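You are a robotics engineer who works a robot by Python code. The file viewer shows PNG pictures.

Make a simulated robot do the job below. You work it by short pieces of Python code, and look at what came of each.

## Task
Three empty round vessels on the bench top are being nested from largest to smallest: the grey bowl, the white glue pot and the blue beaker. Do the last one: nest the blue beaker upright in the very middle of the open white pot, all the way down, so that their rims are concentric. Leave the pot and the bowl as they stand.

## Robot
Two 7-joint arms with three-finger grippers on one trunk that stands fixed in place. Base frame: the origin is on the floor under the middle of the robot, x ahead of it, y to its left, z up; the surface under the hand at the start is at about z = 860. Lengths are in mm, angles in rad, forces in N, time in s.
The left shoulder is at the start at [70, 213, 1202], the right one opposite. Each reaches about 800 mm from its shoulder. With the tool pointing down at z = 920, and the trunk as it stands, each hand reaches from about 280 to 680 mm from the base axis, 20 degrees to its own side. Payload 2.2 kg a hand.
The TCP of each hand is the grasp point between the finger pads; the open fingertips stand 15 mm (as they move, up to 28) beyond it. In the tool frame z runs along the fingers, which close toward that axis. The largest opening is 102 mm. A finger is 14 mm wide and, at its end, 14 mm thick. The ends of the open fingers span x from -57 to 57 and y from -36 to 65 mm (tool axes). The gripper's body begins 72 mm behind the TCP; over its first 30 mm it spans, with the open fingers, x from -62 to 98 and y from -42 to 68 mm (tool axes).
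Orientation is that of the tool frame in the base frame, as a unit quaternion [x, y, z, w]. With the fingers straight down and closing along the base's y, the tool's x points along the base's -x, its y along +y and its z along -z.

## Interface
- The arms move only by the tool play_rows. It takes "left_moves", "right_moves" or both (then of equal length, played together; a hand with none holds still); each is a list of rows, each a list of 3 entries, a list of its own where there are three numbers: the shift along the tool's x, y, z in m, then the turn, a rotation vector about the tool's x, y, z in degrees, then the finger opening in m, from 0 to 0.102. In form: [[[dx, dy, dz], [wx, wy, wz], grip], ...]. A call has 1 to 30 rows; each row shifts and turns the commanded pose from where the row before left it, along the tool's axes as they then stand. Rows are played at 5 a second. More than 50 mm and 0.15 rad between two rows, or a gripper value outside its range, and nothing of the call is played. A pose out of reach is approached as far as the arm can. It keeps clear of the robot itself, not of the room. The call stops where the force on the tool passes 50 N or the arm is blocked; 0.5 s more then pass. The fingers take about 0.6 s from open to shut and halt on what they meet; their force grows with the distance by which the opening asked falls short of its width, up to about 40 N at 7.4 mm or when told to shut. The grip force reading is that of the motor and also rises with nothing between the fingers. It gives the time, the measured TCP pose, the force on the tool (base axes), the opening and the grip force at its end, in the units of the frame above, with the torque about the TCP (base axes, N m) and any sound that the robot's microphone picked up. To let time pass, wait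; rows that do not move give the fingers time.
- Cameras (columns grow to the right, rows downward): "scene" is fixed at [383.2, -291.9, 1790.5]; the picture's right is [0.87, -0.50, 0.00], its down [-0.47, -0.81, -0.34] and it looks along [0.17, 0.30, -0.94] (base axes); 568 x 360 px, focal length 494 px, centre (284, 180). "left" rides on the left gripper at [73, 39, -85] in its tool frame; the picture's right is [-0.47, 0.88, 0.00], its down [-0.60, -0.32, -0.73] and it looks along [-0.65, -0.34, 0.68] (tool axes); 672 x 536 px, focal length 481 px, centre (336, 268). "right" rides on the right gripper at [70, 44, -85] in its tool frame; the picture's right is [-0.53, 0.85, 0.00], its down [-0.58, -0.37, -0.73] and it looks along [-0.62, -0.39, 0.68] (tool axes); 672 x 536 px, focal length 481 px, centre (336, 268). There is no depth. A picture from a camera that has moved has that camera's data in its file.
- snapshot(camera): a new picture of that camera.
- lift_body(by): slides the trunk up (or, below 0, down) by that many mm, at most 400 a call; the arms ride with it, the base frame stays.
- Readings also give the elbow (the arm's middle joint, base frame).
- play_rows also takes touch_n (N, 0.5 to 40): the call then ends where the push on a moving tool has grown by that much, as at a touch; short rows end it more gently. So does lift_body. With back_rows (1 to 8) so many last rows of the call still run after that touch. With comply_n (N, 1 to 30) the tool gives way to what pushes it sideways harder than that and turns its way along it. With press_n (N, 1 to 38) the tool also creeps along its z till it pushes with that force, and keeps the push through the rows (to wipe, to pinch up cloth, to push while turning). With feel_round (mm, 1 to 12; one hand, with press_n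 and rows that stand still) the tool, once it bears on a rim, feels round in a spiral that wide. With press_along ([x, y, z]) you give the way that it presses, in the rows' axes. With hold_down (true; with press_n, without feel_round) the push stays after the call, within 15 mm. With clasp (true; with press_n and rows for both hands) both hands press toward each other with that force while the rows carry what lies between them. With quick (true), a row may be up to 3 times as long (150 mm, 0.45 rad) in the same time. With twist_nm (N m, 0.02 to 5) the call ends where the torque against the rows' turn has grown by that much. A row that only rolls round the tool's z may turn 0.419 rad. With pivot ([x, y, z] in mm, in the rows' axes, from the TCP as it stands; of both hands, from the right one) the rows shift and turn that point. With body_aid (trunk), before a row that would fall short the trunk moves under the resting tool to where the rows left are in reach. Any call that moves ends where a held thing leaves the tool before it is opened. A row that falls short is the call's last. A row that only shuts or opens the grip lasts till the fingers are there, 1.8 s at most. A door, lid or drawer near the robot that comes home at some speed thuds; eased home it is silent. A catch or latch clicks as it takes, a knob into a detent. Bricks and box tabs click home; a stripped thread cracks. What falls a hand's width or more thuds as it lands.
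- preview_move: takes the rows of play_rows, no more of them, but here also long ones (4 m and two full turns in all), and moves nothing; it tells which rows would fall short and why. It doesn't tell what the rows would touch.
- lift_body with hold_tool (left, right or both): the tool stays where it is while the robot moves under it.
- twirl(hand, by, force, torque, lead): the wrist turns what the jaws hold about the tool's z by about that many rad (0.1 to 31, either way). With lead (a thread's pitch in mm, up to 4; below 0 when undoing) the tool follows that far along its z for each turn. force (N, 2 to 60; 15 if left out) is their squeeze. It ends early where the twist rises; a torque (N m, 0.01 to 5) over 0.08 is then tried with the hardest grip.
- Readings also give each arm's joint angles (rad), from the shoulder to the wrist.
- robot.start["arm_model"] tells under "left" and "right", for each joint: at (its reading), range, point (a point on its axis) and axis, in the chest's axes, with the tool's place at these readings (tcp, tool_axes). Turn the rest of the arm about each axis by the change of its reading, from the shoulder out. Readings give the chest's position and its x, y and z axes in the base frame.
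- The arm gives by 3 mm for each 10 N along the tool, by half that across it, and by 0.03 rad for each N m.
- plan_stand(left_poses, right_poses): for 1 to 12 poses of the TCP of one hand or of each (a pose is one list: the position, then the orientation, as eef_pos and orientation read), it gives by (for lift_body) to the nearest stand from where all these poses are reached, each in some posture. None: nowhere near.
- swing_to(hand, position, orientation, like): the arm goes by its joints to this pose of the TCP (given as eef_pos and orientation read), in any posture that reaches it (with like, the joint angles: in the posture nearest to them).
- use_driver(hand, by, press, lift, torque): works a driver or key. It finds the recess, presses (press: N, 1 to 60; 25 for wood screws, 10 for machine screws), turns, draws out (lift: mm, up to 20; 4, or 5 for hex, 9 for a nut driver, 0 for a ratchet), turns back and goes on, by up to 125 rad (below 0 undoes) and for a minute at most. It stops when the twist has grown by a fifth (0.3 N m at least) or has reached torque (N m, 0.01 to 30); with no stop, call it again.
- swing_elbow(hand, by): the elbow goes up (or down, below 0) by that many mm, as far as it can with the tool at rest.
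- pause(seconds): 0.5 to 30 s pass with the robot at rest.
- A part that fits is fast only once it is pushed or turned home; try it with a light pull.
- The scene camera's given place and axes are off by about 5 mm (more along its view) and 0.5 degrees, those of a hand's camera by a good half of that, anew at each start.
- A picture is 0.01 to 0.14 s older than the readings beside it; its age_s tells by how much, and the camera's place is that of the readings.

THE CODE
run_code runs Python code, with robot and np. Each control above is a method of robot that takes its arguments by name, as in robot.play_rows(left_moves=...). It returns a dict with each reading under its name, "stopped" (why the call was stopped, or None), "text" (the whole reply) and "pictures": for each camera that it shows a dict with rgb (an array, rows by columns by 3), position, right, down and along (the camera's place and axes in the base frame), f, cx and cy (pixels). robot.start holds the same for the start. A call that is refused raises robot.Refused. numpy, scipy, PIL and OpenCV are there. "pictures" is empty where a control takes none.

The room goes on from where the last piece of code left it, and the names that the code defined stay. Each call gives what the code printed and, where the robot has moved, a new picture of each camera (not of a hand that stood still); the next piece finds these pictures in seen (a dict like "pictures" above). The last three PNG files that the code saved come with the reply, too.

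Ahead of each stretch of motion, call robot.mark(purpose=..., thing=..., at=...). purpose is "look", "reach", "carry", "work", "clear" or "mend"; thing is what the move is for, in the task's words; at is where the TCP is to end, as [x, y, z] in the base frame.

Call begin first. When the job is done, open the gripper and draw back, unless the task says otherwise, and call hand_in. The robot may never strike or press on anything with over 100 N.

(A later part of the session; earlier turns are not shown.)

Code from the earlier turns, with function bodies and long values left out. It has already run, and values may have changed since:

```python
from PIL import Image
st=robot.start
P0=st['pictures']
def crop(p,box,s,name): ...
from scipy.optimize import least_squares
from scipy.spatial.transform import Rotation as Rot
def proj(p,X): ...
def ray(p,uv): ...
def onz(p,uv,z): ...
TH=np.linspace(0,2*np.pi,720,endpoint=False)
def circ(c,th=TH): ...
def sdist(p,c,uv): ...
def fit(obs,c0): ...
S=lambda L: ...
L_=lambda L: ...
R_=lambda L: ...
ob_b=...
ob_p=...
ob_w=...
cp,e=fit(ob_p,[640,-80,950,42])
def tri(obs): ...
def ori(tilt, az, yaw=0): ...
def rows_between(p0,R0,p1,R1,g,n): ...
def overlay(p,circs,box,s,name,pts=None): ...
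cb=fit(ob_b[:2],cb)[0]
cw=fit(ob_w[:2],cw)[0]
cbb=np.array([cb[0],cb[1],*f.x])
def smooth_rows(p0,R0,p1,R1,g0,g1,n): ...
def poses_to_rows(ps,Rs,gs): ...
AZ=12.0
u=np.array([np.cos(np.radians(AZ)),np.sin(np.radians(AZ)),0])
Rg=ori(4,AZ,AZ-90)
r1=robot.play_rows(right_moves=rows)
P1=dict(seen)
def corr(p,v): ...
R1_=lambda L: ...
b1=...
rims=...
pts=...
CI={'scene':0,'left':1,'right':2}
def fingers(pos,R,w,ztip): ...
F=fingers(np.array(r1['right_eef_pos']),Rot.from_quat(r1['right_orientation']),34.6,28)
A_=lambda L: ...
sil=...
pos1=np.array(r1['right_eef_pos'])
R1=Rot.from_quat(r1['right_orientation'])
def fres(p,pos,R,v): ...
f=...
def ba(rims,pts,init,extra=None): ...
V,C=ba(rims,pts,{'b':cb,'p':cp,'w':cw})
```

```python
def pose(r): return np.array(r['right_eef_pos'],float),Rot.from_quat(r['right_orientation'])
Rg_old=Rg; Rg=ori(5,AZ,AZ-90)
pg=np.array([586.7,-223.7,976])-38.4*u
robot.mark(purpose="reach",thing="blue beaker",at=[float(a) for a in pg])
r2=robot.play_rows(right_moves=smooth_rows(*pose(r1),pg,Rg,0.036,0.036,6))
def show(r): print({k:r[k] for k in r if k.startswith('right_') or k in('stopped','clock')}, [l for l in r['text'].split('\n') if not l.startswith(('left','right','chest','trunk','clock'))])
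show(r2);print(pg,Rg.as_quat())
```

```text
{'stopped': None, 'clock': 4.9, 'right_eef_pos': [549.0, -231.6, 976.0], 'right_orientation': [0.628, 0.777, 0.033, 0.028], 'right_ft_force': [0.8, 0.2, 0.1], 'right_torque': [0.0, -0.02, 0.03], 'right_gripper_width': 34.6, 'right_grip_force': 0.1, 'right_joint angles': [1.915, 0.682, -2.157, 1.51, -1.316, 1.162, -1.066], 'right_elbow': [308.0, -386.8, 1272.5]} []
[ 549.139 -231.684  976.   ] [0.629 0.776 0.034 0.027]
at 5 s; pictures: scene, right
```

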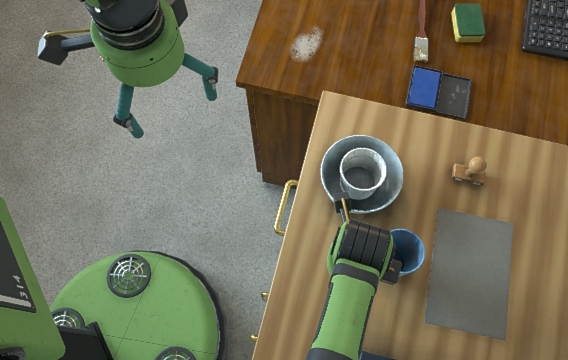

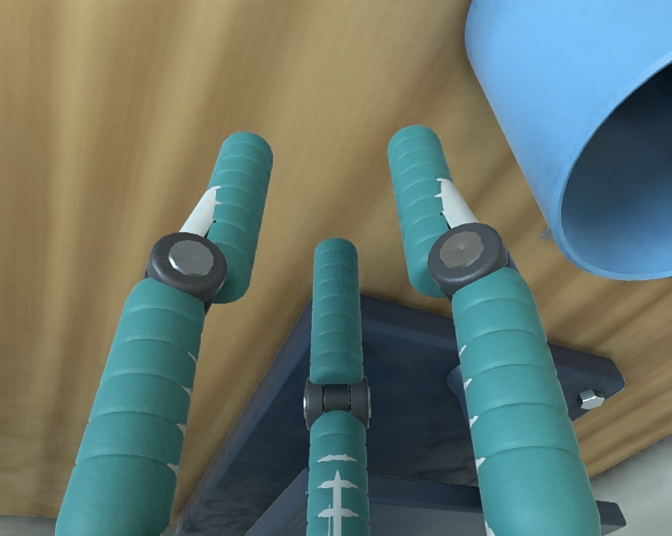

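```python
P2a=dict(seen)
def snaps(): return {k:robot.snapshot(camera=k)['pictures'][k] for k in ('scene','left','right')}
P2=snaps()
print(np.abs(P2['right']['rgb'].astype(int)-P2a['right']['rgb']).mean(), r2['text'])
overlay(corr(P2['scene'],V[0]),[C['b'],C['p'],C['w']],(300,120,450,300),6,'a.png')
overlay(corr(P2['left'],V[1]),[C['b'],C['p'],C['w']],(100,135,430,335),4,'b.png')
overlay(corr(P2['right'],V[2]),[],(440,0,672,300),4,'c.png')
```

```text
8.155964041400143 clock: 4.9
left_eef_pos: [411.5, 43.0, 1261.4]
left_orientation: [-0.001, 1.0, 0.0, 0.001]
left_ft_force: [0.2, 0.9, 0.3]
left_torque: [-0.05, 0.0, 0.0]
left_gripper_width: 99.7
left_grip_force: 0.1
left_joint angles: [2.046, 0.305, -1.283, 1.473, -1.117, 2.009, -1.801]
left_elbow: [330.5, 277.3, 1344.3]
right_eef_pos: [549.0, -231.6, 976.0]
right_orientation: [0.628, 0.777, 0.033, 0.028]
right_ft_force: [0.8, 0.2, 0.1]
right_torque: [0.0, -0.02, 0.03]
right_gripper_width: 34.6
right_grip_force: 0.1
right_joint angles: [1.915, 0.682, -2.157, 1.51, -1.316, 1.162, -1.066]
right_elbow: [308.0, -386.8, 1272.5]
right joints allow a turn about the tool's z of: [4.189, -1.92]
trunk travel left (down, up): [-740.0, 200.0]
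chest position: [0.9, 0.6, 1202.0]
chest axes: [[1.0, 0.0, -0.0001], [0.0, 1.0, -0.0001], [0.0001, 0.0001, 1.0]]
at 5 s; pictures: a.png, b.png, c.png
```

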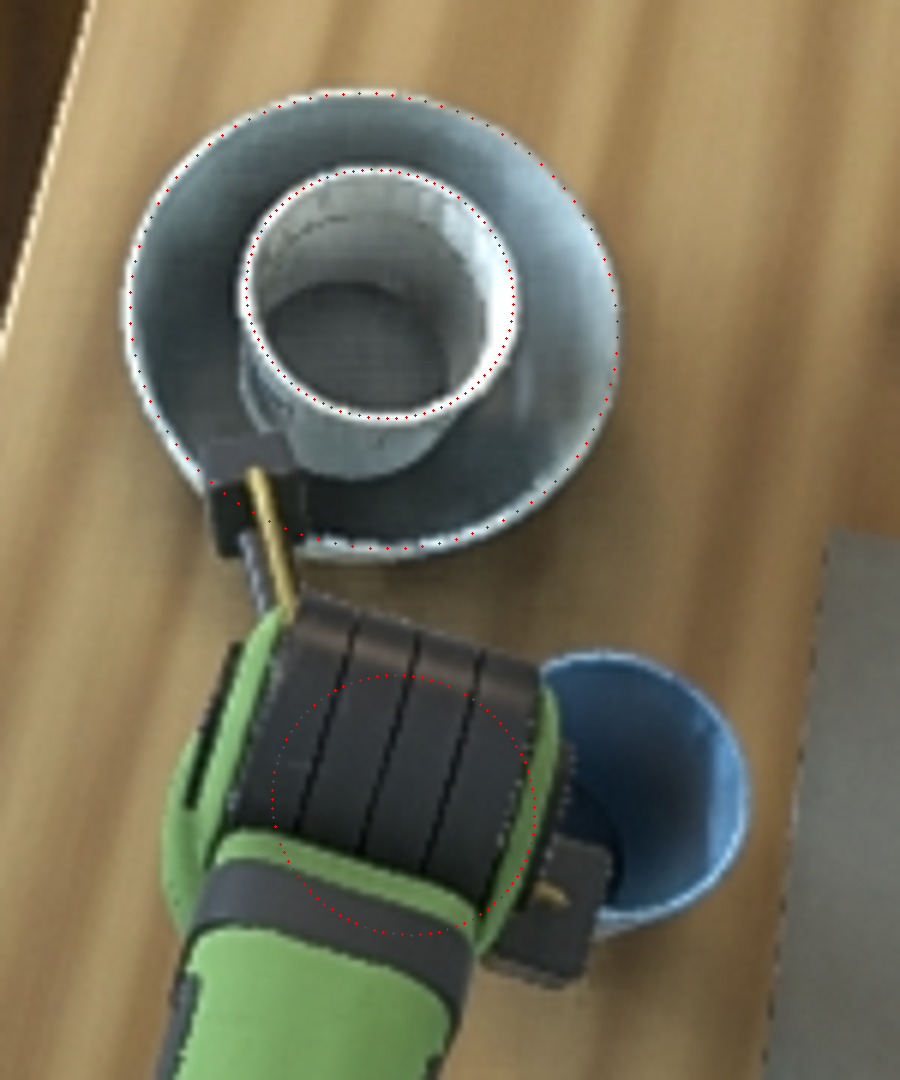

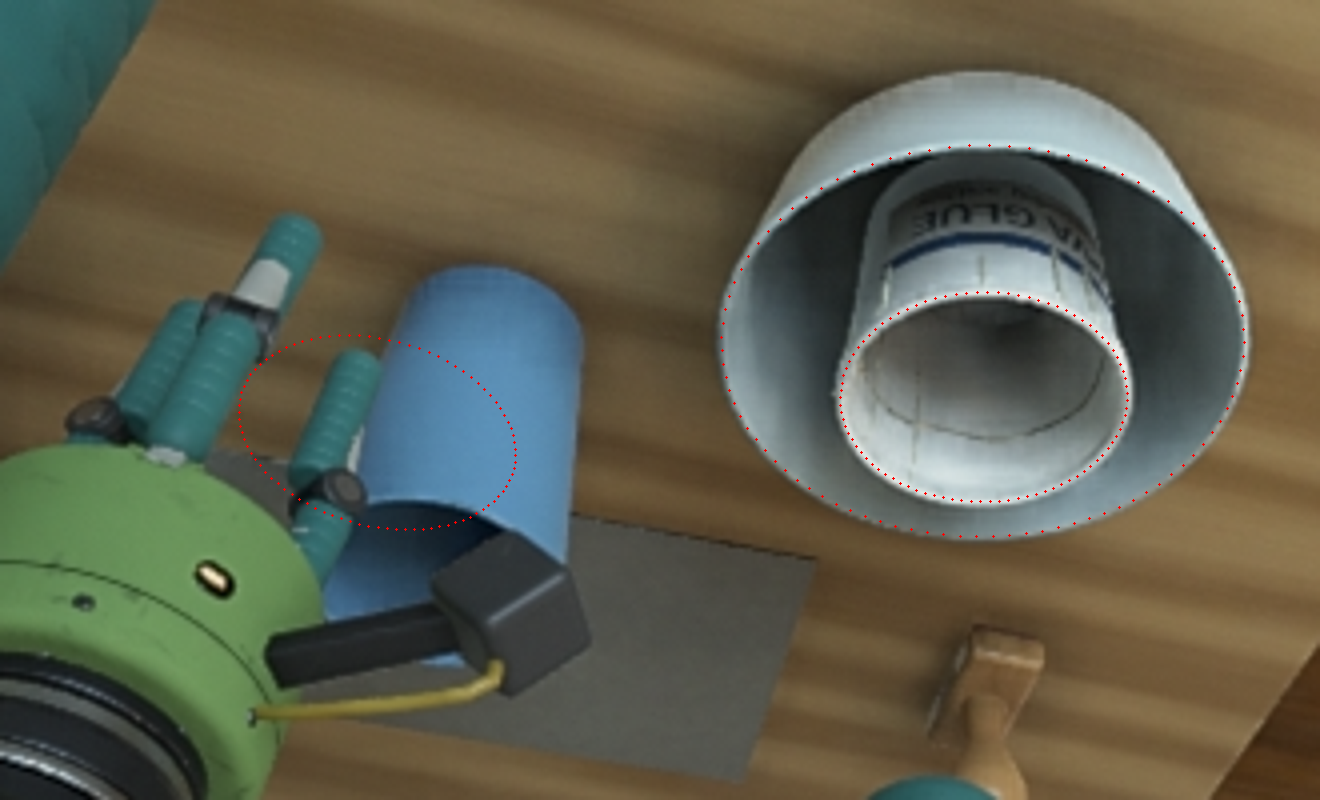

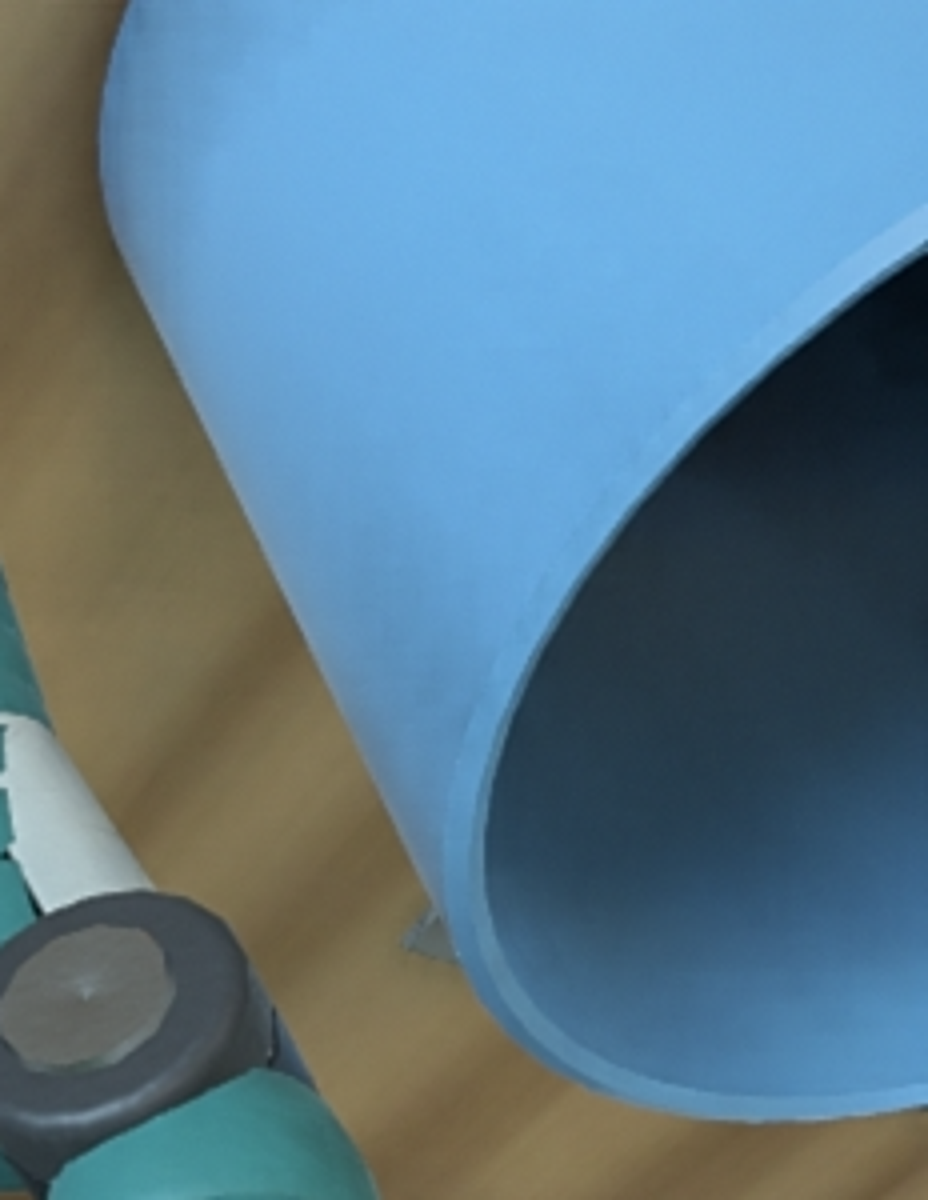

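```python
P2b=snaps()
def bluemask(p):
    a=p['rgb'].astype(float); return (a[...,2]>a[...,0]*1.35)&(a[...,2]>a[...,1]*1.12)&(a[...,2]>120)
for P in (P2a,P2,P2b):
    m=bluemask(P['right']); print([np.argmax(m[r,440:])+440 for r in (120,160,200)])
R2_=lambda L:np.array(L)/4+[440,0]
L2_=lambda L:np.array(L)/4+[100,135]
rims['b2']=[('scene',P2['scene'],S([(560,662),(610,654),(670,669),(720,715),(745,790),(730,855),(690,899),(630,921)])),
            ('left',P2['left'],L2_([(380,501),(420,499),(460,505),(495,521)])),
            ('right',P2['right'],R2_([(920,222),(800,320),(690,425),(590,545),(510,675),(468,790),(461,880),(482,970),(540,1045),(620,1090),(720,1107),(820,1107),(915,1095)]))]
pts[3].append(('right',P2['right'],tuple(R2_([(402,946)])[0])))
V,C=ba(rims,pts,{**C,'b2':np.array([645,-247,975,36.4])})
```

```text
[np.int64(499), np.int64(518), np.int64(538)]
[np.int64(499), np.int64(518), np.int64(537)]
[np.int64(499), np.int64(518), np.int64(537)]
[[ 3.202 -0.513 -3.383 -0.143  0.056  0.209]
 [-1.491 -0.348  0.437 -0.233 -0.059 -0.332]
 [-0.257 -0.765 -3.184 -0.232  0.194  0.404]] 0.7760846296866799
b [ 586.975 -222.773  976.739   36.259] [0.345 0.463 1.912 0.134]
p [675.386 -84.694 946.825  40.791] [0.993 0.873 2.204 0.258]
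w [676.076 -85.324 927.933  75.841] [0.918 0.808 2.243 0.371]
b2 [ 641.518 -247.535  977.343   36.626] [0.566 0.689 1.925 0.226]
[[ 725.421  125.776  869.145]
 [ 782.589 -207.809  870.183]
 [ 890.462 -303.31   870.331]
 [ 634.547 -368.281  870.321]
 [ 740.57  -467.526  870.258]] [25.289  0.026  6.893  0.003]
at 5 s; pictures: none, as the robot has not moved
```

```python
def bez_rows(cps,R0,R1,g0,g1,n):
    from math import comb
    cps=np.array(cps,float);k=len(cps)-1
    s=np.linspace(0,1,n+1); s=0.3*s+0.7*s*s*(3-2*s)
    ps=[sum(comb(k,i)*a**i*(1-a)**(k-i)*cps[i] for i in range(k+1)) for a in s]
    dr=(R0.inv()*R1).as_rotvec()
    return poses_to_rows(ps,[R0*Rot.from_rotvec(dr*a) for a in s],[g0+(g1-g0)*a for a in s]),np.array(ps)
pg=np.array([641.3,-247.6,977])-38.4*u
pc,Rc=pose(r2)
rows,ps=bez_rows([pc,pc+[0,0,55],pg+[-15,5,62],pg+[0,0,44]],Rg,Rg,.036,.036,8)
print(ps)
print(robot.preview_move(right_moves=rows)['text'])
robot.mark(purpose="mend",thing="blue beaker",at=[float(a) for a in pg])
r3=robot.play_rows(right_moves=rows);show(r3)
P3=snaps()
overlay(corr(P3['right'],V[2]),[C['b2']],(300,0,620,220),3,'a.png')
```

```text
[[ 549.    -231.6    976.   ]
 [ 549.525 -231.85   986.513]
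 [ 552.649 -233.329 1001.76 ]
 [ 559.896 -236.724 1016.162]
 [ 570.745 -241.717 1025.875]
 [ 582.833 -247.123 1029.552]
 [ 593.323 -251.599 1028.173]
 [ 600.379 -254.389 1024.287]
 [ 603.739 -255.584 1021.   ]]
every row is in reach
{'stopped': None, 'clock': 7.0, 'right_eef_pos': [605.0, -254.8, 1020.9], 'right_orientation': [0.628, 0.777, 0.033, 0.027], 'right_ft_force': [-0.3, -0.2, 0.5], 'right_torque': [0.01, 0.01, -0.03], 'right_gripper_width': 34.6, 'right_grip_force': 0.1, 'right_joint angles': [1.887, 0.581, -2.073, 1.145, -1.216, 1.312, -1.314], 'right_elbow': [327.6, -356.9, 1271.4]} []
at 7 s; pictures: scene, right, a.png
```

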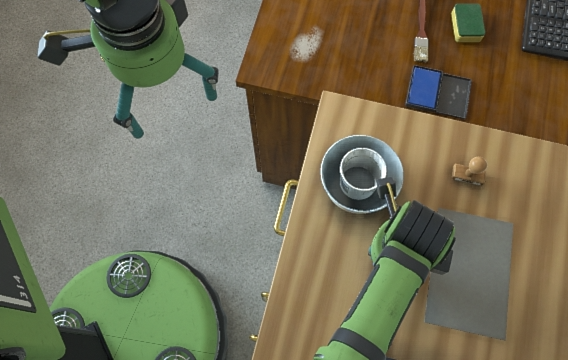

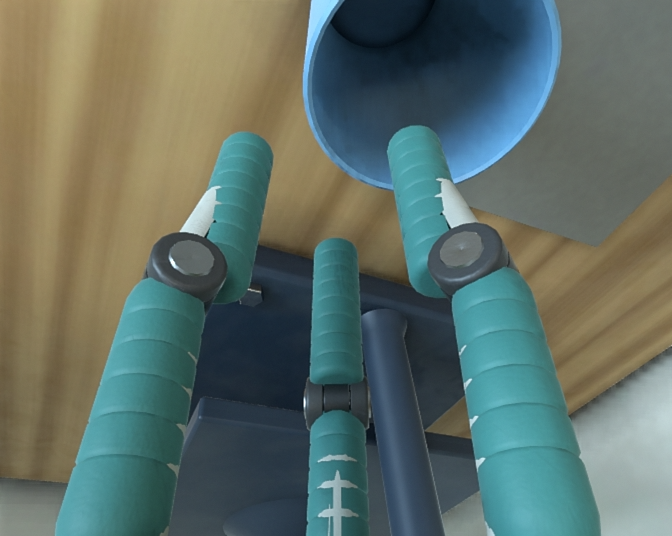

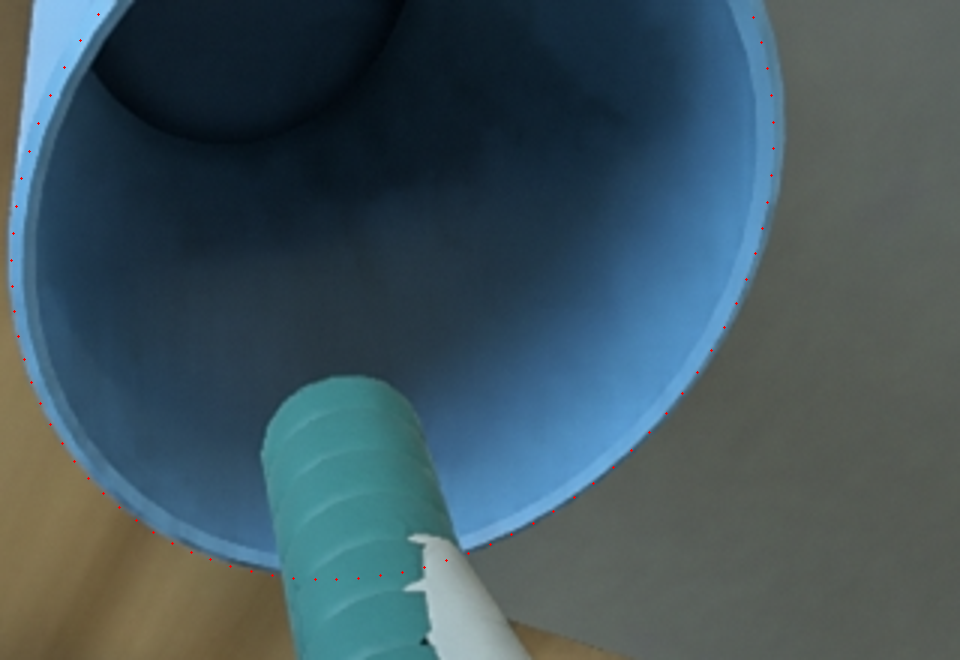

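```python
pg=np.array([641.5,-246.7,977.5])-38.4*u
robot.mark(purpose="reach",thing="blue beaker",at=[float(a) for a in pg])
r4=robot.play_rows(right_moves=smooth_rows(*pose(r3),pg,Rg,0.036,0.036,5));show(r4);print(pg)
P4=snaps()
overlay(corr(P4['right'],V[2]),[C['b2']+[0,0.8,0,0]],(300,0,672,340),3,'a.png')
overlay(corr(P4['left'],V[1]),[C['b2']],(100,135,430,335),4,'b.png')
```

```text
{'stopped': None, 'clock': 8.3, 'right_eef_pos': [602.2, -255.3, 977.7], 'right_orientation': [0.628, 0.777, 0.032, 0.028], 'right_ft_force': [0.2, 0.0, 0.3], 'right_torque': [-0.02, 0.01, -0.03], 'right_gripper_width': 34.6, 'right_grip_force': 0.1, 'right_joint angles': [1.812, 0.588, -2.084, 1.162, -1.255, 1.232, -1.297], 'right_elbow': [330.5, -361.2, 1252.8]} []
[ 603.939 -254.684  977.5  ]
at 8 s; pictures: scene, right, a.png, b.png
```

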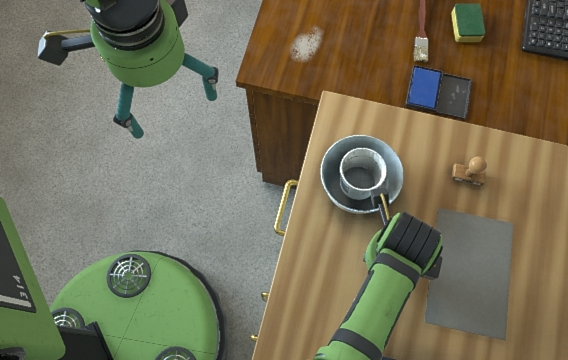

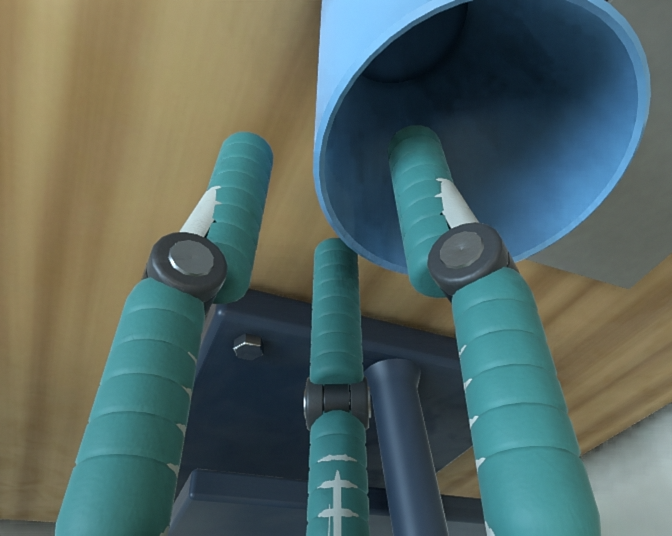

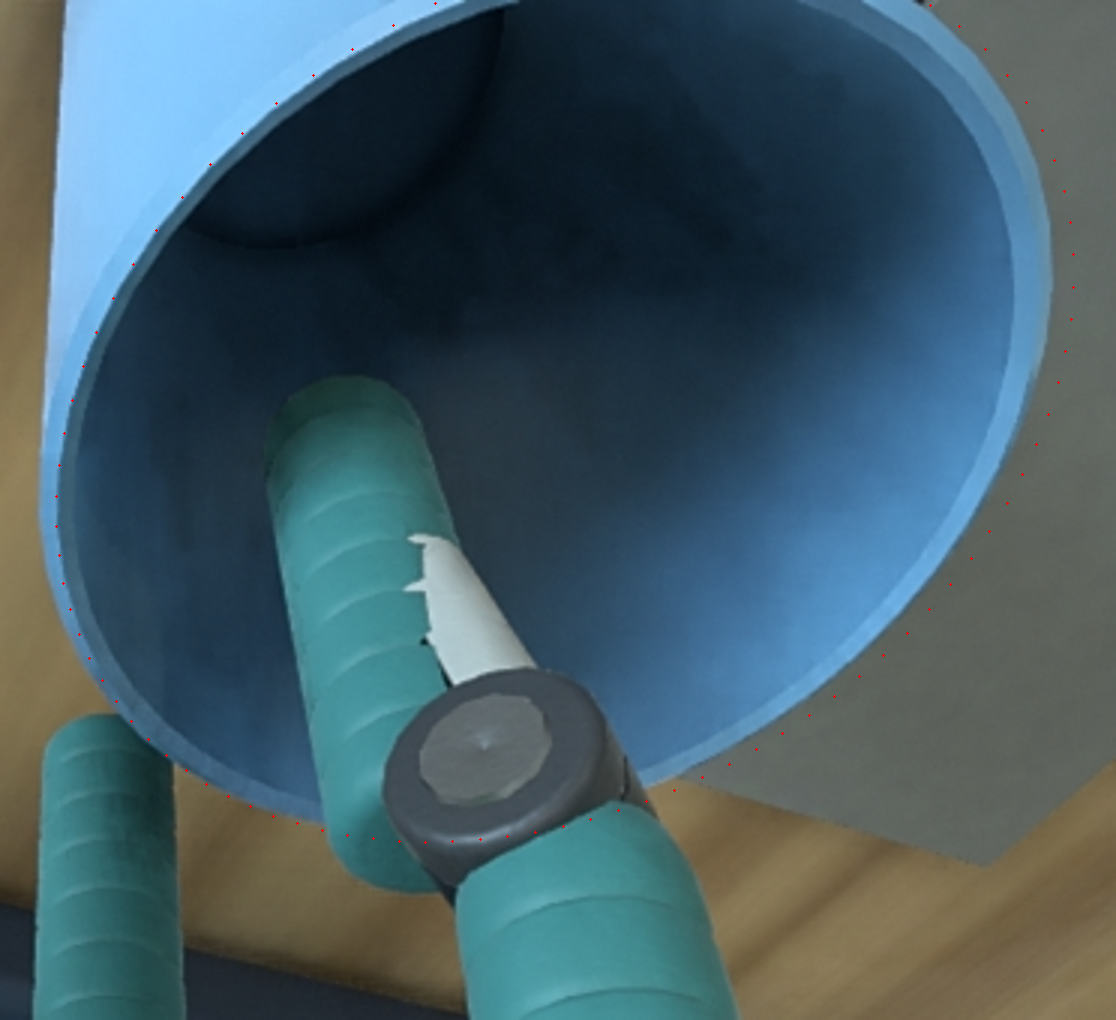

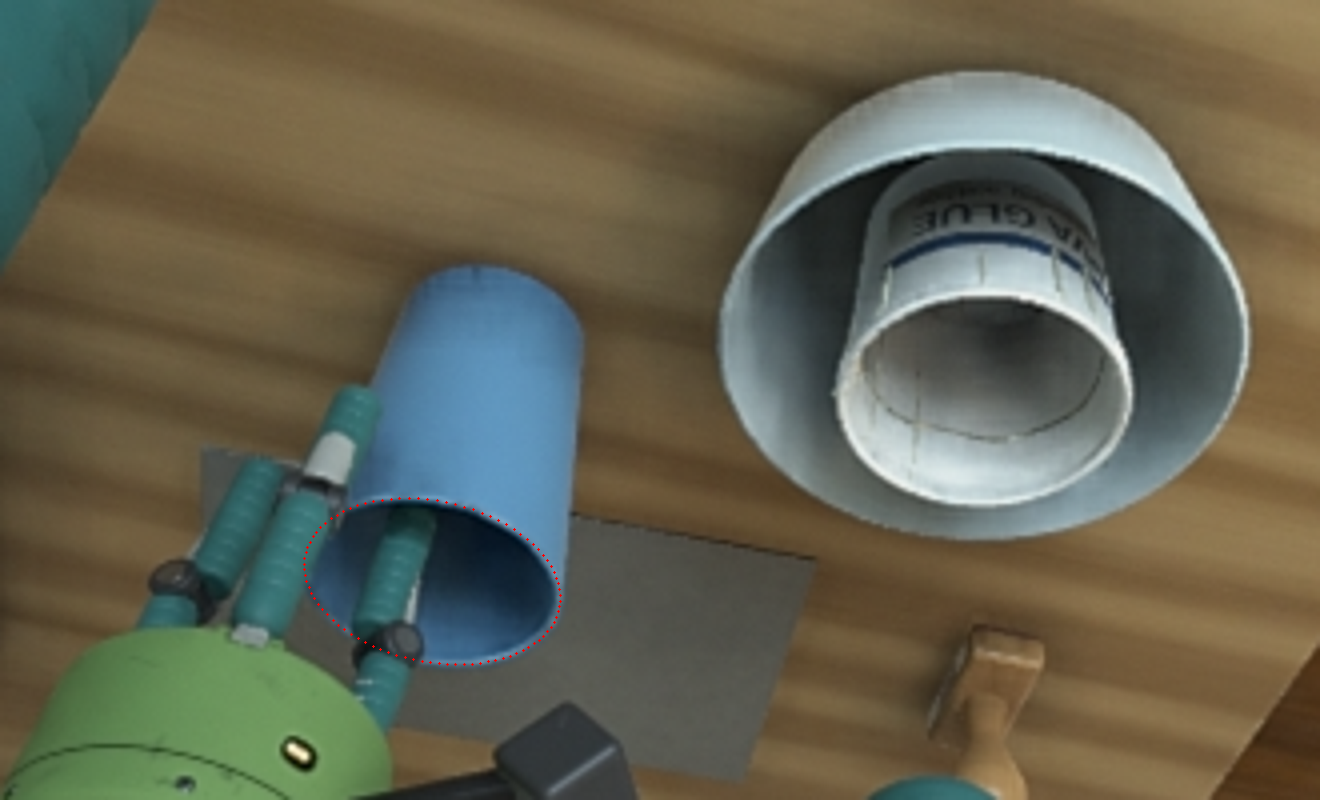

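```python
R3_=lambda L:np.array(L)/3+[300,0]
b3=R3_([(108,15),(65,80),(30,160),(17,250),(28,345),(65,430),(125,500),(195,545),(265,562),(490,533),(570,488),(650,420),(720,325),(760,220),(770,120),(750,25)])
b4=R3_([(440,10),(320,72),(200,175),(110,305),(62,420),(50,510),(70,615),(125,705),(200,770),(300,808),(690,760),(790,700),(890,610),(975,495),(1025,370),(1037,270),(1015,160),(960,65),(905,15)])
rims['b2']+= [('right',P3['right'],b3),('right',P4['right'],b4),('left',P4['left'],L2_([(530,545),(558,600),(535,645),(470,663),(325,612)]))]
pts[4]+=[('right',P3['right'],(596,246.5)),('right',P4['right'],(629.5,288.5))]
V,C=ba(rims,pts,C)
c4,e=fit([(corr(P4['right'],V[2]),b4)],C['b2']); print(c4,e)
d=C['b2'][:3]-pose(r4)[0]; v=np.array([-u[1],u[0],0]); print(d@u,d@v,d[2])
```

```text
[[ 5.171  2.351  3.019 -0.448 -0.111 -0.12 ]
 [-7.707  0.691  2.907  0.268  0.032 -0.941]
 [ 0.069  3.652  1.427  0.186  0.078 -0.885]] 2.0422385010581263
b [ 583.899 -227.017  974.986   36.181] [0.213 0.277 1.84  0.103]
p [671.027 -89.03  943.292  40.545] [0.817 0.652 2.088 0.233]
w [671.602 -89.725 923.658  75.372] [0.727 0.573 2.114 0.31 ]
b2 [ 638.605 -251.312  975.314   35.651] [0.205 0.399 1.811 0.033]
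[[ 719.767  121.396  863.144]
 [ 779.372 -211.488  864.252]
 [ 886.712 -304.831  864.373]
 [ 633.403 -372.875  864.636]
 [ 739.827 -469.553  863.887]] [23.376  0.027  6.402  0.003]
[ 635.654 -239.08   991.008   29.304] 1.6655734140332954
36.439041913657036 -3.6681538934138262 -2.38604877948012
at 8 s; pictures: none, as the robot has not moved
```

```python
def proj(p,X):
    d=np.atleast_2d(X)-p['position']; z=d@p['along']
    x=(d@p['right'])/z; y=(d@p['down'])/z
    s=1+p.get('k',0)*np.minimum(x*x+y*y,1.5)
    return np.stack([p['cx']+p['f']*x*s,p['cy']+p['f']*y*s],1)
def ray(p,uv):
    uv=np.atleast_2d(uv).astype(float)
    xd=(uv[:,0]-p['cx'])/p['f']; yd=(uv[:,1]-p['cy'])/p['f']; x,y=xd,yd
    for _ in range(8):
        s=1+p.get('k',0)*(x*x+y*y); x,y=xd/s,yd/s
    return p['along']+np.outer(x,p['right'])+np.outer(y,p['down'])
def corr(p,v):
    B=np.stack([p['right'],p['down'],p['along']],1)
    B2=B@Rot.from_rotvec(np.radians(v[3:6])).as_matrix()
    q=dict(p); q['position']=p['position']+B@v[:3]; q['right'],q['down'],q['along']=B2.T
    if len(v)>6: q['k']=v[6]/100; q['f']=p['f']*(1+v[7]/100)
    return q
def ba(rims,pts,init,sk=5,sf=1):
    keys=list(rims);N=24
    x0=np.concatenate([np.zeros(N)]+[init[k] for k in keys]+[tri([(o[1],o[2]) for o in P])[0] for P in pts]+[[24.3,0.03,7,0]])
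    sig=np.array([4,4,7,.4,.4,.4,sk,sf]+[2,2,3,.25,.25,.25,sk,sf]*2)
    def res(x,verbose=False):
        V=x[:N].reshape(3,-1); out=[x[:N]/sig]
        for i,k in enumerate(keys):
            for cam,p,uv in rims[k]:
                out.append(sdist(corr(p,V[CI[cam]]),x[N+4*i:N+4+4*i],uv)/0.5)
                if verbose: print(k,cam,np.round(out[-1]/2,1))
        o=N+4*len(keys)
        for i,P in enumerate(pts):
            for cam,p,uv in P:
                out.append((proj(corr(p,V[CI[cam]]),x[o+3*i:o+3*i+3])[0]-uv)/0.8)
                if verbose: print(i,cam,np.round(out[-1]*.8,1),end='; ')
        z=x[o+2:o+15:3]+[1,0,0,0,0]; out.append((z-z.mean())/0.5)
        out.append(fres(corr(P1['right'],V[2]),pos1,R1,x[-4:])/0.3)
        return np.concatenate(out)
    f=least_squares(res,x0); C=np.sqrt(np.diag(np.linalg.inv(f.jac.T@f.jac))); res(f.x,True)
    print('\n',f.x[:N].reshape(3,-1),np.sqrt(np.mean(f.fun**2)))
    for i,k in enumerate(keys): print(k,f.x[N+4*i:N+4+4*i],C[N+4*i:N+4+4*i])
    print(f.x[N+4*len(keys):-4].reshape(-1,3),f.x[-4:])
    return f.x[:N].reshape(3,-1),{k:f.x[N+4*i:N+4+4*i] for i,k in enumerate(keys)}
V,C=ba(rims,pts,C)
d=C['b2'][:3]-pose(r4)[0]; print(d@u,d@v,d[2])
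```

```text
b scene [ 0.1  0.1 -0.2 -0.3 -0.4  0.4 -0.5  0.4]
b left [-0.3 -0.4  0.  -0.1  0.  -0.2 -0.5 -0.5]
b right [-0.5 -0.3 -0.1  0.1 -0.5 -0.8 -0.7  0.4]
b right [-1.3 -0.1  0.1  0.3  1.3  1.4  0.6  0.1 -0.9 -1.   0.1 -0.6 -0.7  0.1
  0.4  0.6  0.8]
p scene [-0.3  0.4 -0.3  0.3 -0.5  0.1 -0.4  0.3]
p left [-0.5  0.5 -0.   0.4 -0.   0.1 -0.3 -0.1]
w scene [ 0.   0.1  0.1  0.4 -0.9  0.5 -0.8  0.2]
w left [-0.8  1.   0.3  0.5 -0.7 -0.4]
w right [ 0.6  0.2  0.8 -1.1]
b2 scene [ 0.6  0.4  0.4 -0.1 -0.4 -0.2  0.5  1.5]
b2 left [0.6 0.7 0.9 0.2]
b2 right [ 1.8 -0.6 -1.7 -2.4 -2.2 -1.5 -1.3 -0.4  0.7  1.3  0.4  0.2  0.4]
b2 right [-2.  -1.1  0.4  0.5  0.5  0.5  0.9  1.5  0.2  0.4  0.6  1.6  2.9  3.5
  4.   3.2]
b2 right [-1.  -0.2 -0.2 -0.6  1.4  2.5  2.1  0.8  0.5 -1.6 -2.7 -3.1 -3.8 -3.6
 -3.1 -2.2 -1.4  0.8  2.1]
b2 left [ 0.   0.   0.5 -0.2  0.3]
0 scene [-0.6  0.2]; 0 left [0.1 0.4]; 1 scene [-0.1 -0. ]; 1 left [-0.   0.1]; 2 scene [-0.1  1.2]; 2 left [1.9 0.6]; 2 right [-0.7 -0.6]; 3 scene [0.1 0. ]; 3 left [ 0.7 -1.1]; 3 right [-0.2  0.4]; 3 right [1.4 1.1]; 3 right [-1.2 -0.9]; 4 scene [ 0.2 -0.4]; 4 left [ 0.8 -1.2]; 4 right [ 0.6 -1.5]; 4 right [-0.6  0.7]; 4 right [1.2 1. ]; 
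 [[ 3.504  1.205  1.078 -0.584 -0.01  -0.137  2.254  0.157]
 [-6.626 -0.124 -2.57   0.298 -0.122 -0.935  6.419  0.731]
 [ 0.333  2.736  3.627  0.176 -0.043 -0.902  0.652 -0.825]] 1.9869449156540913
b [ 583.78  -227.316  973.373   36.134] [0.215 0.297 1.946 0.109]
p [671.018 -89.423 941.363  40.681] [0.844 0.745 2.221 0.27 ]
w [671.415 -90.079 921.944  75.494] [0.752 0.682 2.235 0.381]
b2 [ 638.501 -251.802  973.574   35.585] [0.209 0.418 1.939 0.038]
[[ 719.68   119.116  861.934]
 [ 778.813 -212.145  862.981]
 [ 885.835 -304.9    863.171]
 [ 633.329 -372.81   863.275]
 [ 739.582 -469.26   862.615]] [23.298  0.026  6.374  0.003]
36.234677443578875 -4.125862810878612 -4.125543674313803
at 8 s; pictures: none, as the robot has not moved
```

```python
for r,P in ((st,P0),(r1,P1),(r2,P2),(r3,P3),(r4,P4)):
    p,R=pose(r);q=P['right']; print(R.inv().apply(q['position']-p),R.inv().apply(q['along']),R.inv().apply(q['right']))
def circ(c,th=TH):
    X=np.stack([c[3]*np.cos(th),c[3]*np.sin(th),0*th],1)
    if len(c)>6: X=X*(1+(c[6]*np.cos(2*th)+c[7]*np.sin(2*th))/c[3])[:,None]
    if len(c)>4: X=Rot.from_rotvec(np.radians([c[4],c[5],0])).apply(X)
    return X+np.array(c[:3])
for nm,P,b in (('1',P1,b1),('2',P2,rims['b2'][2][2]),('3',P3,b3),('4',P4,b4)):
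    c0=C['b' if nm=='1' else 'b2']
    f=least_squares(lambda v:sdist(P['right'],[v[0],v[1],v[2],36.2,v[3],v[4]],b),[*c0[:3],0,0]);print(nm,f.x,np.sqrt(np.mean(f.fun**2)))
    f=least_squares(lambda v:sdist(P['right'],[v[0],v[1],v[2],36.2,0,0,v[3],v[4]],b),[*c0[:3],0,0]);print(' oval',f.x,np.sqrt(np.mean(f.fun**2)))
```

```text
[ 70.7  46.  -84.6] [-0.617 -0.39   0.683] [-0.535  0.845 -0.001]
[ 69.147  44.861 -84.033] [-0.618 -0.393  0.681] [-0.535  0.844  0.001]
[ 68.836  45.852 -86.301] [-0.619 -0.39   0.682] [-0.534  0.845 -0.002]
[ 69.288  44.159 -84.982] [-0.619 -0.389  0.683] [-0.534  0.845 -0.002]
[ 68.943  44.519 -83.852] [-0.617 -0.391  0.683] [-0.535  0.845 -0.001]
1 [ 585.39  -224.68   974.972    2.037   -0.775] 0.3674916022158467
 oval [ 585.626 -225.01   973.672    0.344   -0.07 ] 0.36927122617038455
2 [ 638.016 -243.083  980.822    2.501    0.46 ] 0.26571739006597556
 oval [ 639.626 -244.147  979.02     0.842    0.877] 0.24790804350631246
3 [ 640.409 -249.593  974.45     2.075   -0.867] 0.39722741735577044
 oval [ 640.687 -249.89   973.217    0.386   -0.086] 0.3951530031082549
4 [ 639.857 -249.234  973.159    1.268    0.596] 0.7114975834943961
 oval [ 639.859 -249.581  972.287    0.277    0.218] 0.7092607162526581
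at 8 s; pictures: none, as the robot has not moved
```

```python
Z=[0,0,0]
robot.mark(purpose="reach",thing="blue beaker",at=[float(a) for a in pose(r4)[0]])
r5=robot.play_rows(right_moves=[[Z,Z,0.022],[Z,Z,0.012],[Z,Z,0.001]]);show(r5)
P5=snaps()
overlay(P5['left'],[],(100,135,430,335),4,'b.png')
```

```text
{'stopped': None, 'clock': 9.7, 'right_eef_pos': [602.0, -254.3, 977.4], 'right_orientation': [0.628, 0.777, 0.032, 0.028], 'right_ft_force': [-0.7, -0.1, 0.5], 'right_mean force': [0.07, 0.04, -0.07], 'right_torque': [0.04, 0.04, -0.02], 'right_gripper_width': 2.7, 'right_grip_force': 39.5, 'right_joint angles': [1.81, 0.585, -2.084, 1.157, -1.255, 1.232, -1.297], 'right_elbow': [332.2, -360.1, 1250.6]} []
at 10 s; pictures: scene, right, b.png
```

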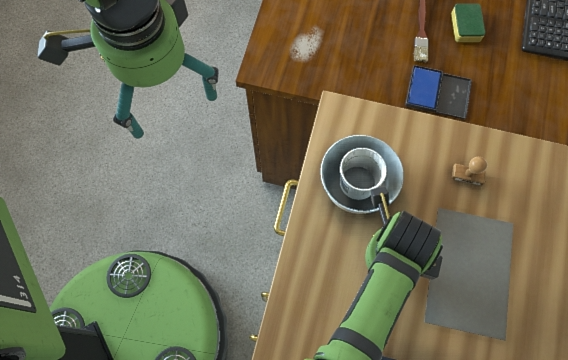

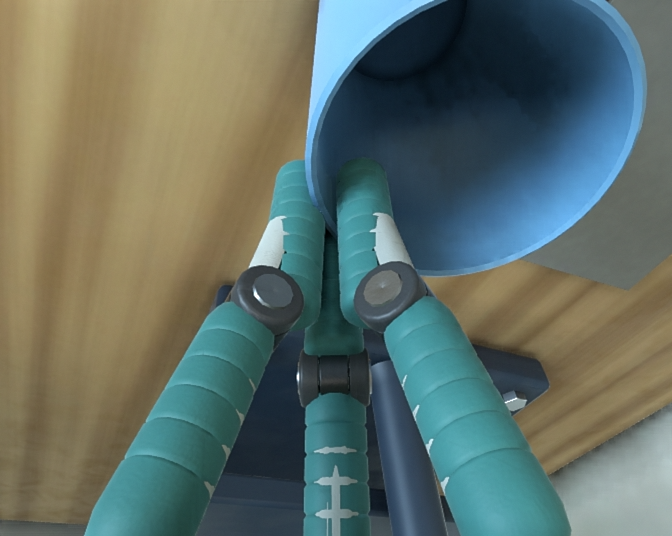

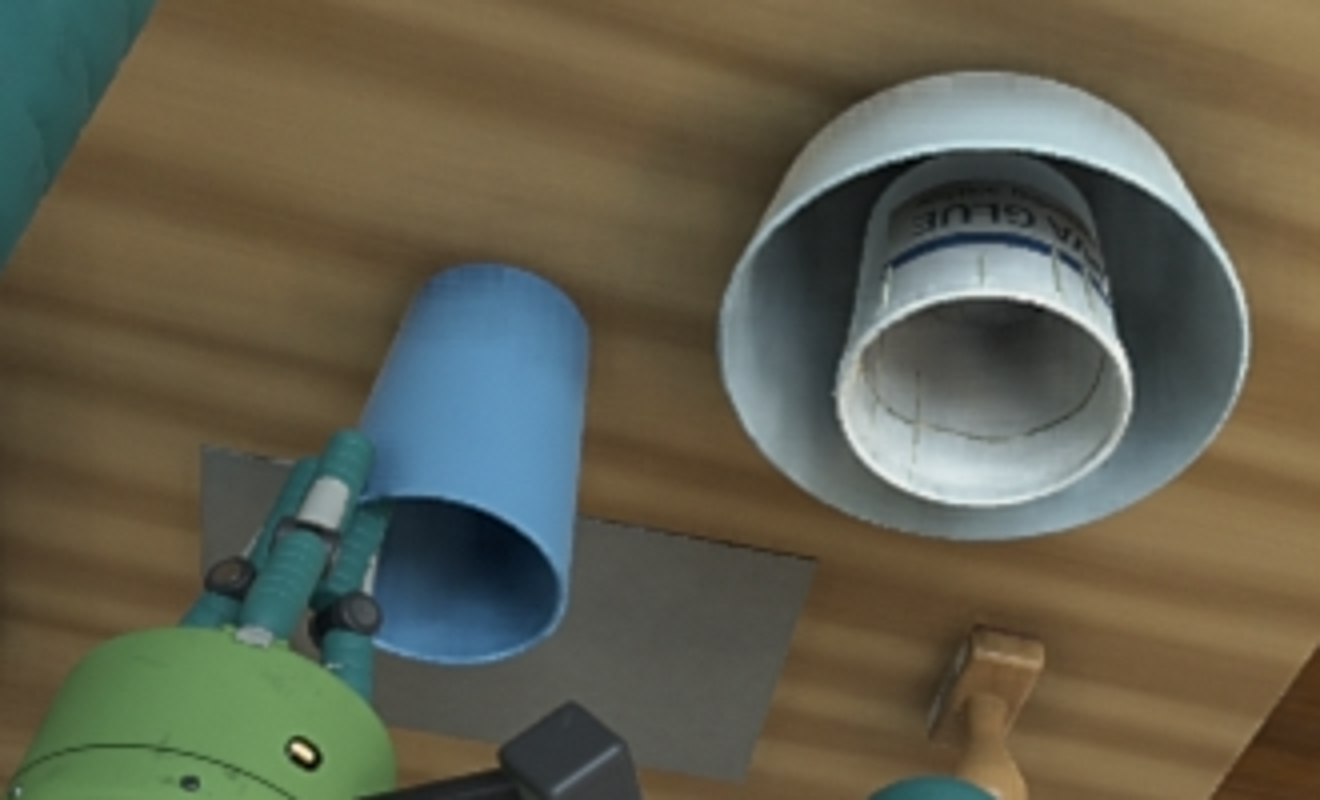

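```python
def ba(rims,pts,init,sk=3,sf=0.5):
    keys=list(rims);N=24
    ids=sorted({id(p) for k in keys for cam,p,_ in rims[k] if cam=='right'})
    M=N+6*len(ids)
    x0=np.concatenate([np.zeros(M)]+[init[k] for k in keys]+[tri([(o[1],o[2]) for o in P])[0] for P in pts]+[[24.3,0.03,7,0]])
    sig=np.array([4,4,7,.4,.4,.4,sk,sf]+[2,2,3,.25,.25,.25,sk,sf]*2+[.7,.7,.7,.1,.1,.1]*len(ids))
    def res(x):
        V=x[:N].reshape(3,-1); W=x[N:M].reshape(-1,6); out=[x[:M]/sig]
        def cm(cam,p):
            v=V[CI[cam]].copy()
            if cam=='right': v[:6]+=W[ids.index(id(p))]
            else: p=P0[cam]
            return corr(p,v)
        for i,k in enumerate(keys):
            for cam,p,uv in rims[k]: out.append(sdist(cm(cam,p),x[M+4*i:M+4+4*i],uv)/(0.8 if cam=='right' else 0.4))
        o=M+4*len(keys)
        for i,P in enumerate(pts):
            for cam,p,uv in P: out.append((proj(cm(cam,p),x[o+3*i:o+3*i+3])[0]-uv)/0.8)
        z=x[o+2:o+15:3]+[1,0,0,0,0]; out.append((z-z.mean())/0.5)
        out.append(fres(corr(nominal(P1['right'],pos1,R1),V[2]),pos1,R1,x[-4:])/0.3)
        return np.concatenate(out)
    f=least_squares(res,x0); C=np.sqrt(np.diag(np.linalg.inv(f.jac.T@f.jac)))
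    print(f.x[:N].reshape(3,-1),np.sqrt(np.mean(f.fun**2)));print(f.x[N:M].reshape(-1,6))
    for i,k in enumerate(keys): print(k,f.x[M+4*i:M+4+4*i],C[M+4*i:M+4+4*i])
    print(f.x[M+4*len(keys):-4].reshape(-1,3),f.x[-4:])
    return f.x[:N].reshape(3,-1),{k:f.x[M+4*i:M+4+4*i] for i,k in enumerate(keys)}
def nominal(p,pos,R):
    q=dict(p);q['position']=pos+R.apply([69.7,44.3,-85]);return q
V,C=ba(rims,pts,C)
pc=np.array([602.3,-255.0,977.5])
dxy=C['p'][:3]-C['b2'][:3]-[-0.7,1.0,0]; dxy[2]=0
ph=pc+dxy+[0,0,95]
rows,ps=bez_rows([pc,pc+[0,0,75],pc+[0,0,115],pc+0.3*dxy+[0,0,108],ph+[0,0,8],ph],Rg,Rg,.001,.001,16)
print(ps-pc,ph); print(robot.preview_move(right_moves=rows)['text'])
```

```text
[[ 4.097  0.15  -1.847 -0.107  0.061  0.267  0.397 -0.052]
 [-0.734 -0.76   1.048 -0.242 -0.114 -0.345  0.507  0.165]
 [ 0.438 -0.676 -4.044 -0.226  0.232  0.305  0.941  0.171]] 0.7468990983987953
[[-0.456  0.28  -0.346 -0.056 -0.007 -0.001]
 [-0.091 -0.518  0.998  0.08  -0.026 -0.   ]
 [ 0.433  0.783 -0.905 -0.07   0.078  0.051]
 [ 0.084 -0.685  0.113  0.005 -0.014  0.001]
 [-0.085  0.047 -0.091  0.005 -0.023 -0.003]]
b [ 587.909 -222.895  975.592   36.361] [0.553 0.962 2.061 0.192]
p [676.413 -84.984 945.382  40.807] [1.026 1.254 2.331 0.257]
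w [677.064 -85.583 926.75   75.874] [1.01  1.248 2.403 0.41 ]
b2 [ 642.105 -248.016  976.067   36.447] [0.595 0.984 2.061 0.213]
[[ 726.012  125.166  868.471]
 [ 783.051 -208.011  869.503]
 [ 890.646 -303.193  869.674]
 [ 635.233 -368.024  869.583]
 [ 741.036 -467.304  869.709]] [25.412  0.027  6.927  0.003]
[[  0.      0.      0.   ]
 [  0.002   0.009   9.729]
 [  0.032   0.146  23.713]
 [  0.177   0.819  40.057]
 [  0.61    2.825  56.819]
 [  1.575   7.29   72.252]
 [  3.332  15.42   85.05 ]
 [  6.075  28.118  94.49 ]
 [  9.846  45.572 100.469]
 [ 14.47   66.974 103.395]
 [ 19.551  90.492 103.994]
 [ 24.538 113.575 103.082]
 [ 28.855 133.558 101.381]
 [ 32.064 148.41   99.429]
 [ 34.003 157.383  97.576]
 [ 34.841 161.263  96.044]
 [ 35.007 162.033  95.   ]] [ 637.307  -92.967 1072.5  ]
every row is in reach
at 10 s; pictures: scene
```

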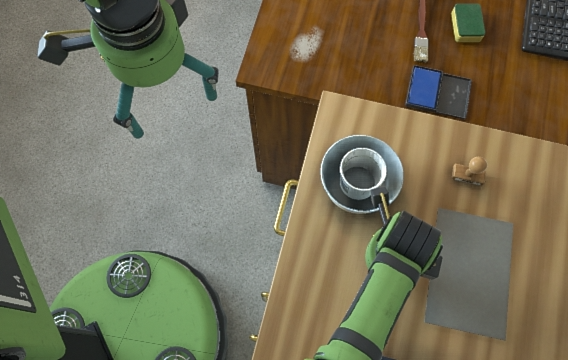

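```python
robot.mark(purpose="carry",thing="blue beaker",at=[float(ph[0]),float(ph[1]),984.0])
r6=robot.play_rows(right_moves=rows);show(r6);print(r6['chest position'],r6['left_eef_pos'])
P6=snaps()
overlay(corr(P6['left'],V[1]),[C['p'],C['w']],(250,140,450,380),5,'b.png')
```

```text
{'stopped': None, 'clock': 13.3, 'right_eef_pos': [637.8, -94.0, 1072.6], 'right_orientation': [0.629, 0.776, 0.035, 0.031], 'right_ft_force': [0.3, 1.1, -0.1], 'right_torque': [-0.02, 0.06, 0.03], 'right_gripper_width': 2.7, 'right_grip_force': 39.2, 'right_joint angles': [1.848, 0.091, -1.977, 0.675, -1.136, 1.471, -1.255], 'right_elbow': [364.4, -217.0, 1275.5]} []
[1.0, 0.5, 1202.3] [411.7, 42.9, 1261.3]
at 13 s; pictures: scene, right, b.png
```

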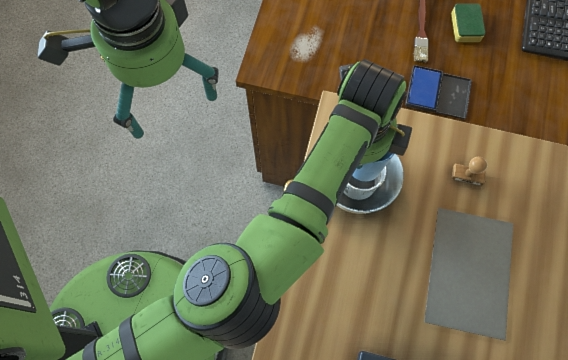

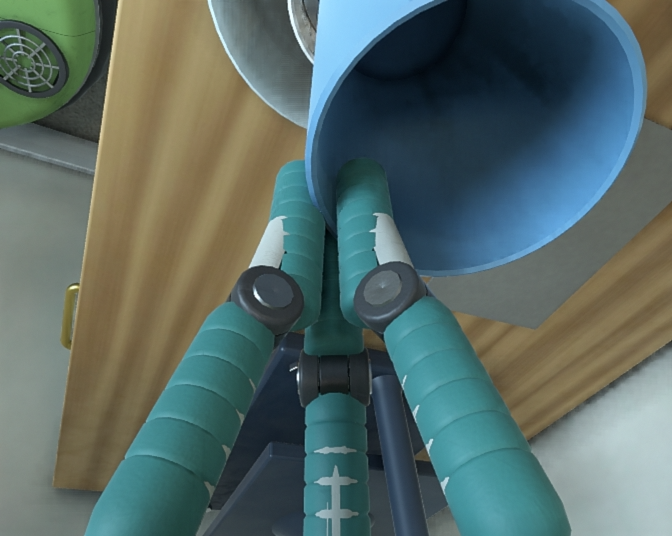

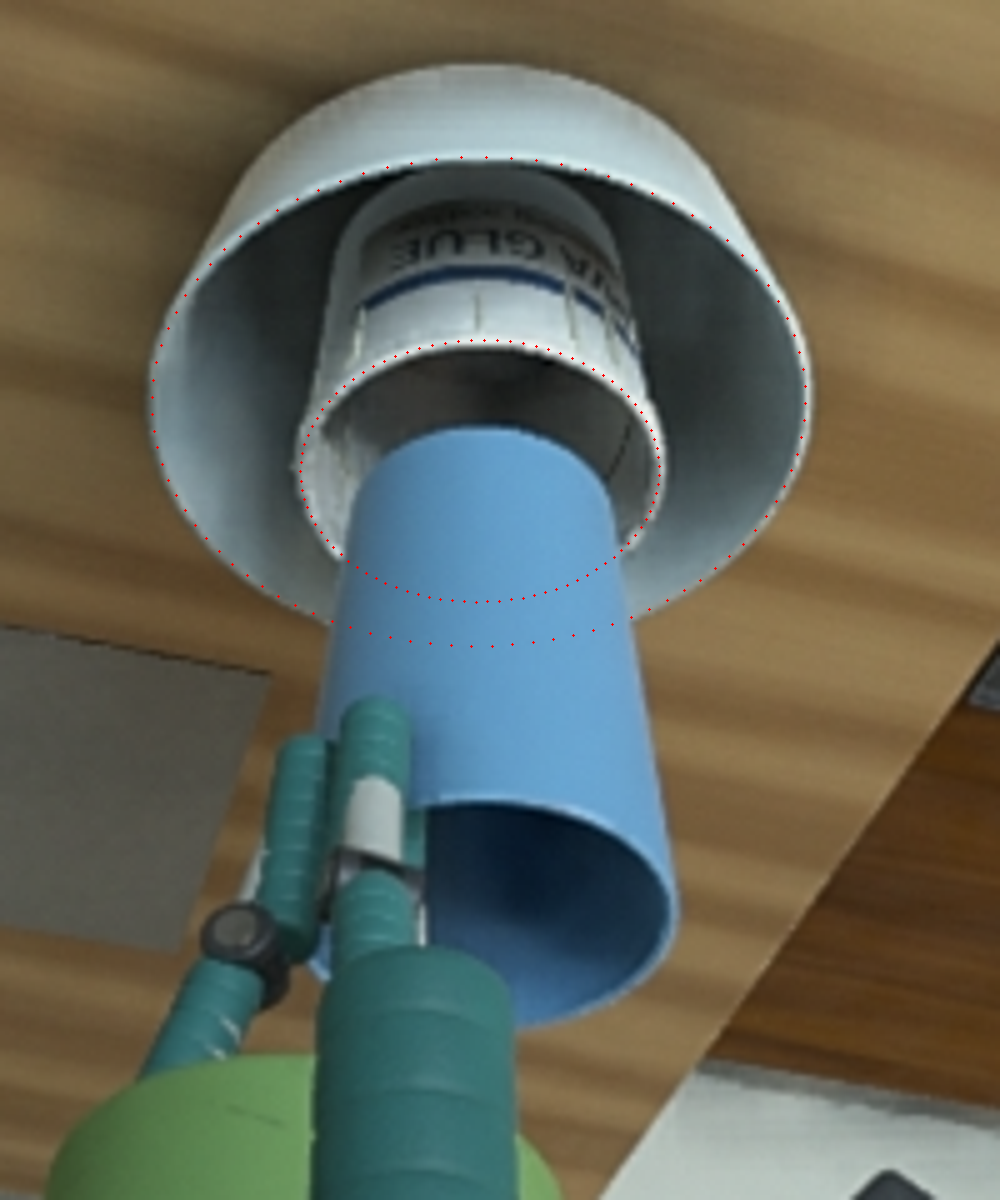

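```python
overlay(corr(P6['right'],V[2]),[C['p'],C['w']],(195,0,375,140),6,'a.png')
overlay(corr(P6['scene'],V[0]),[C['p'],C['w']],(330,130,410,220),12,'b.png')
overlay(corr(P6['right'],V[2]),[],(290,0,660,290),3,'c.png')
```

```text
at 13 s; pictures: a.png, b.png, c.png
```

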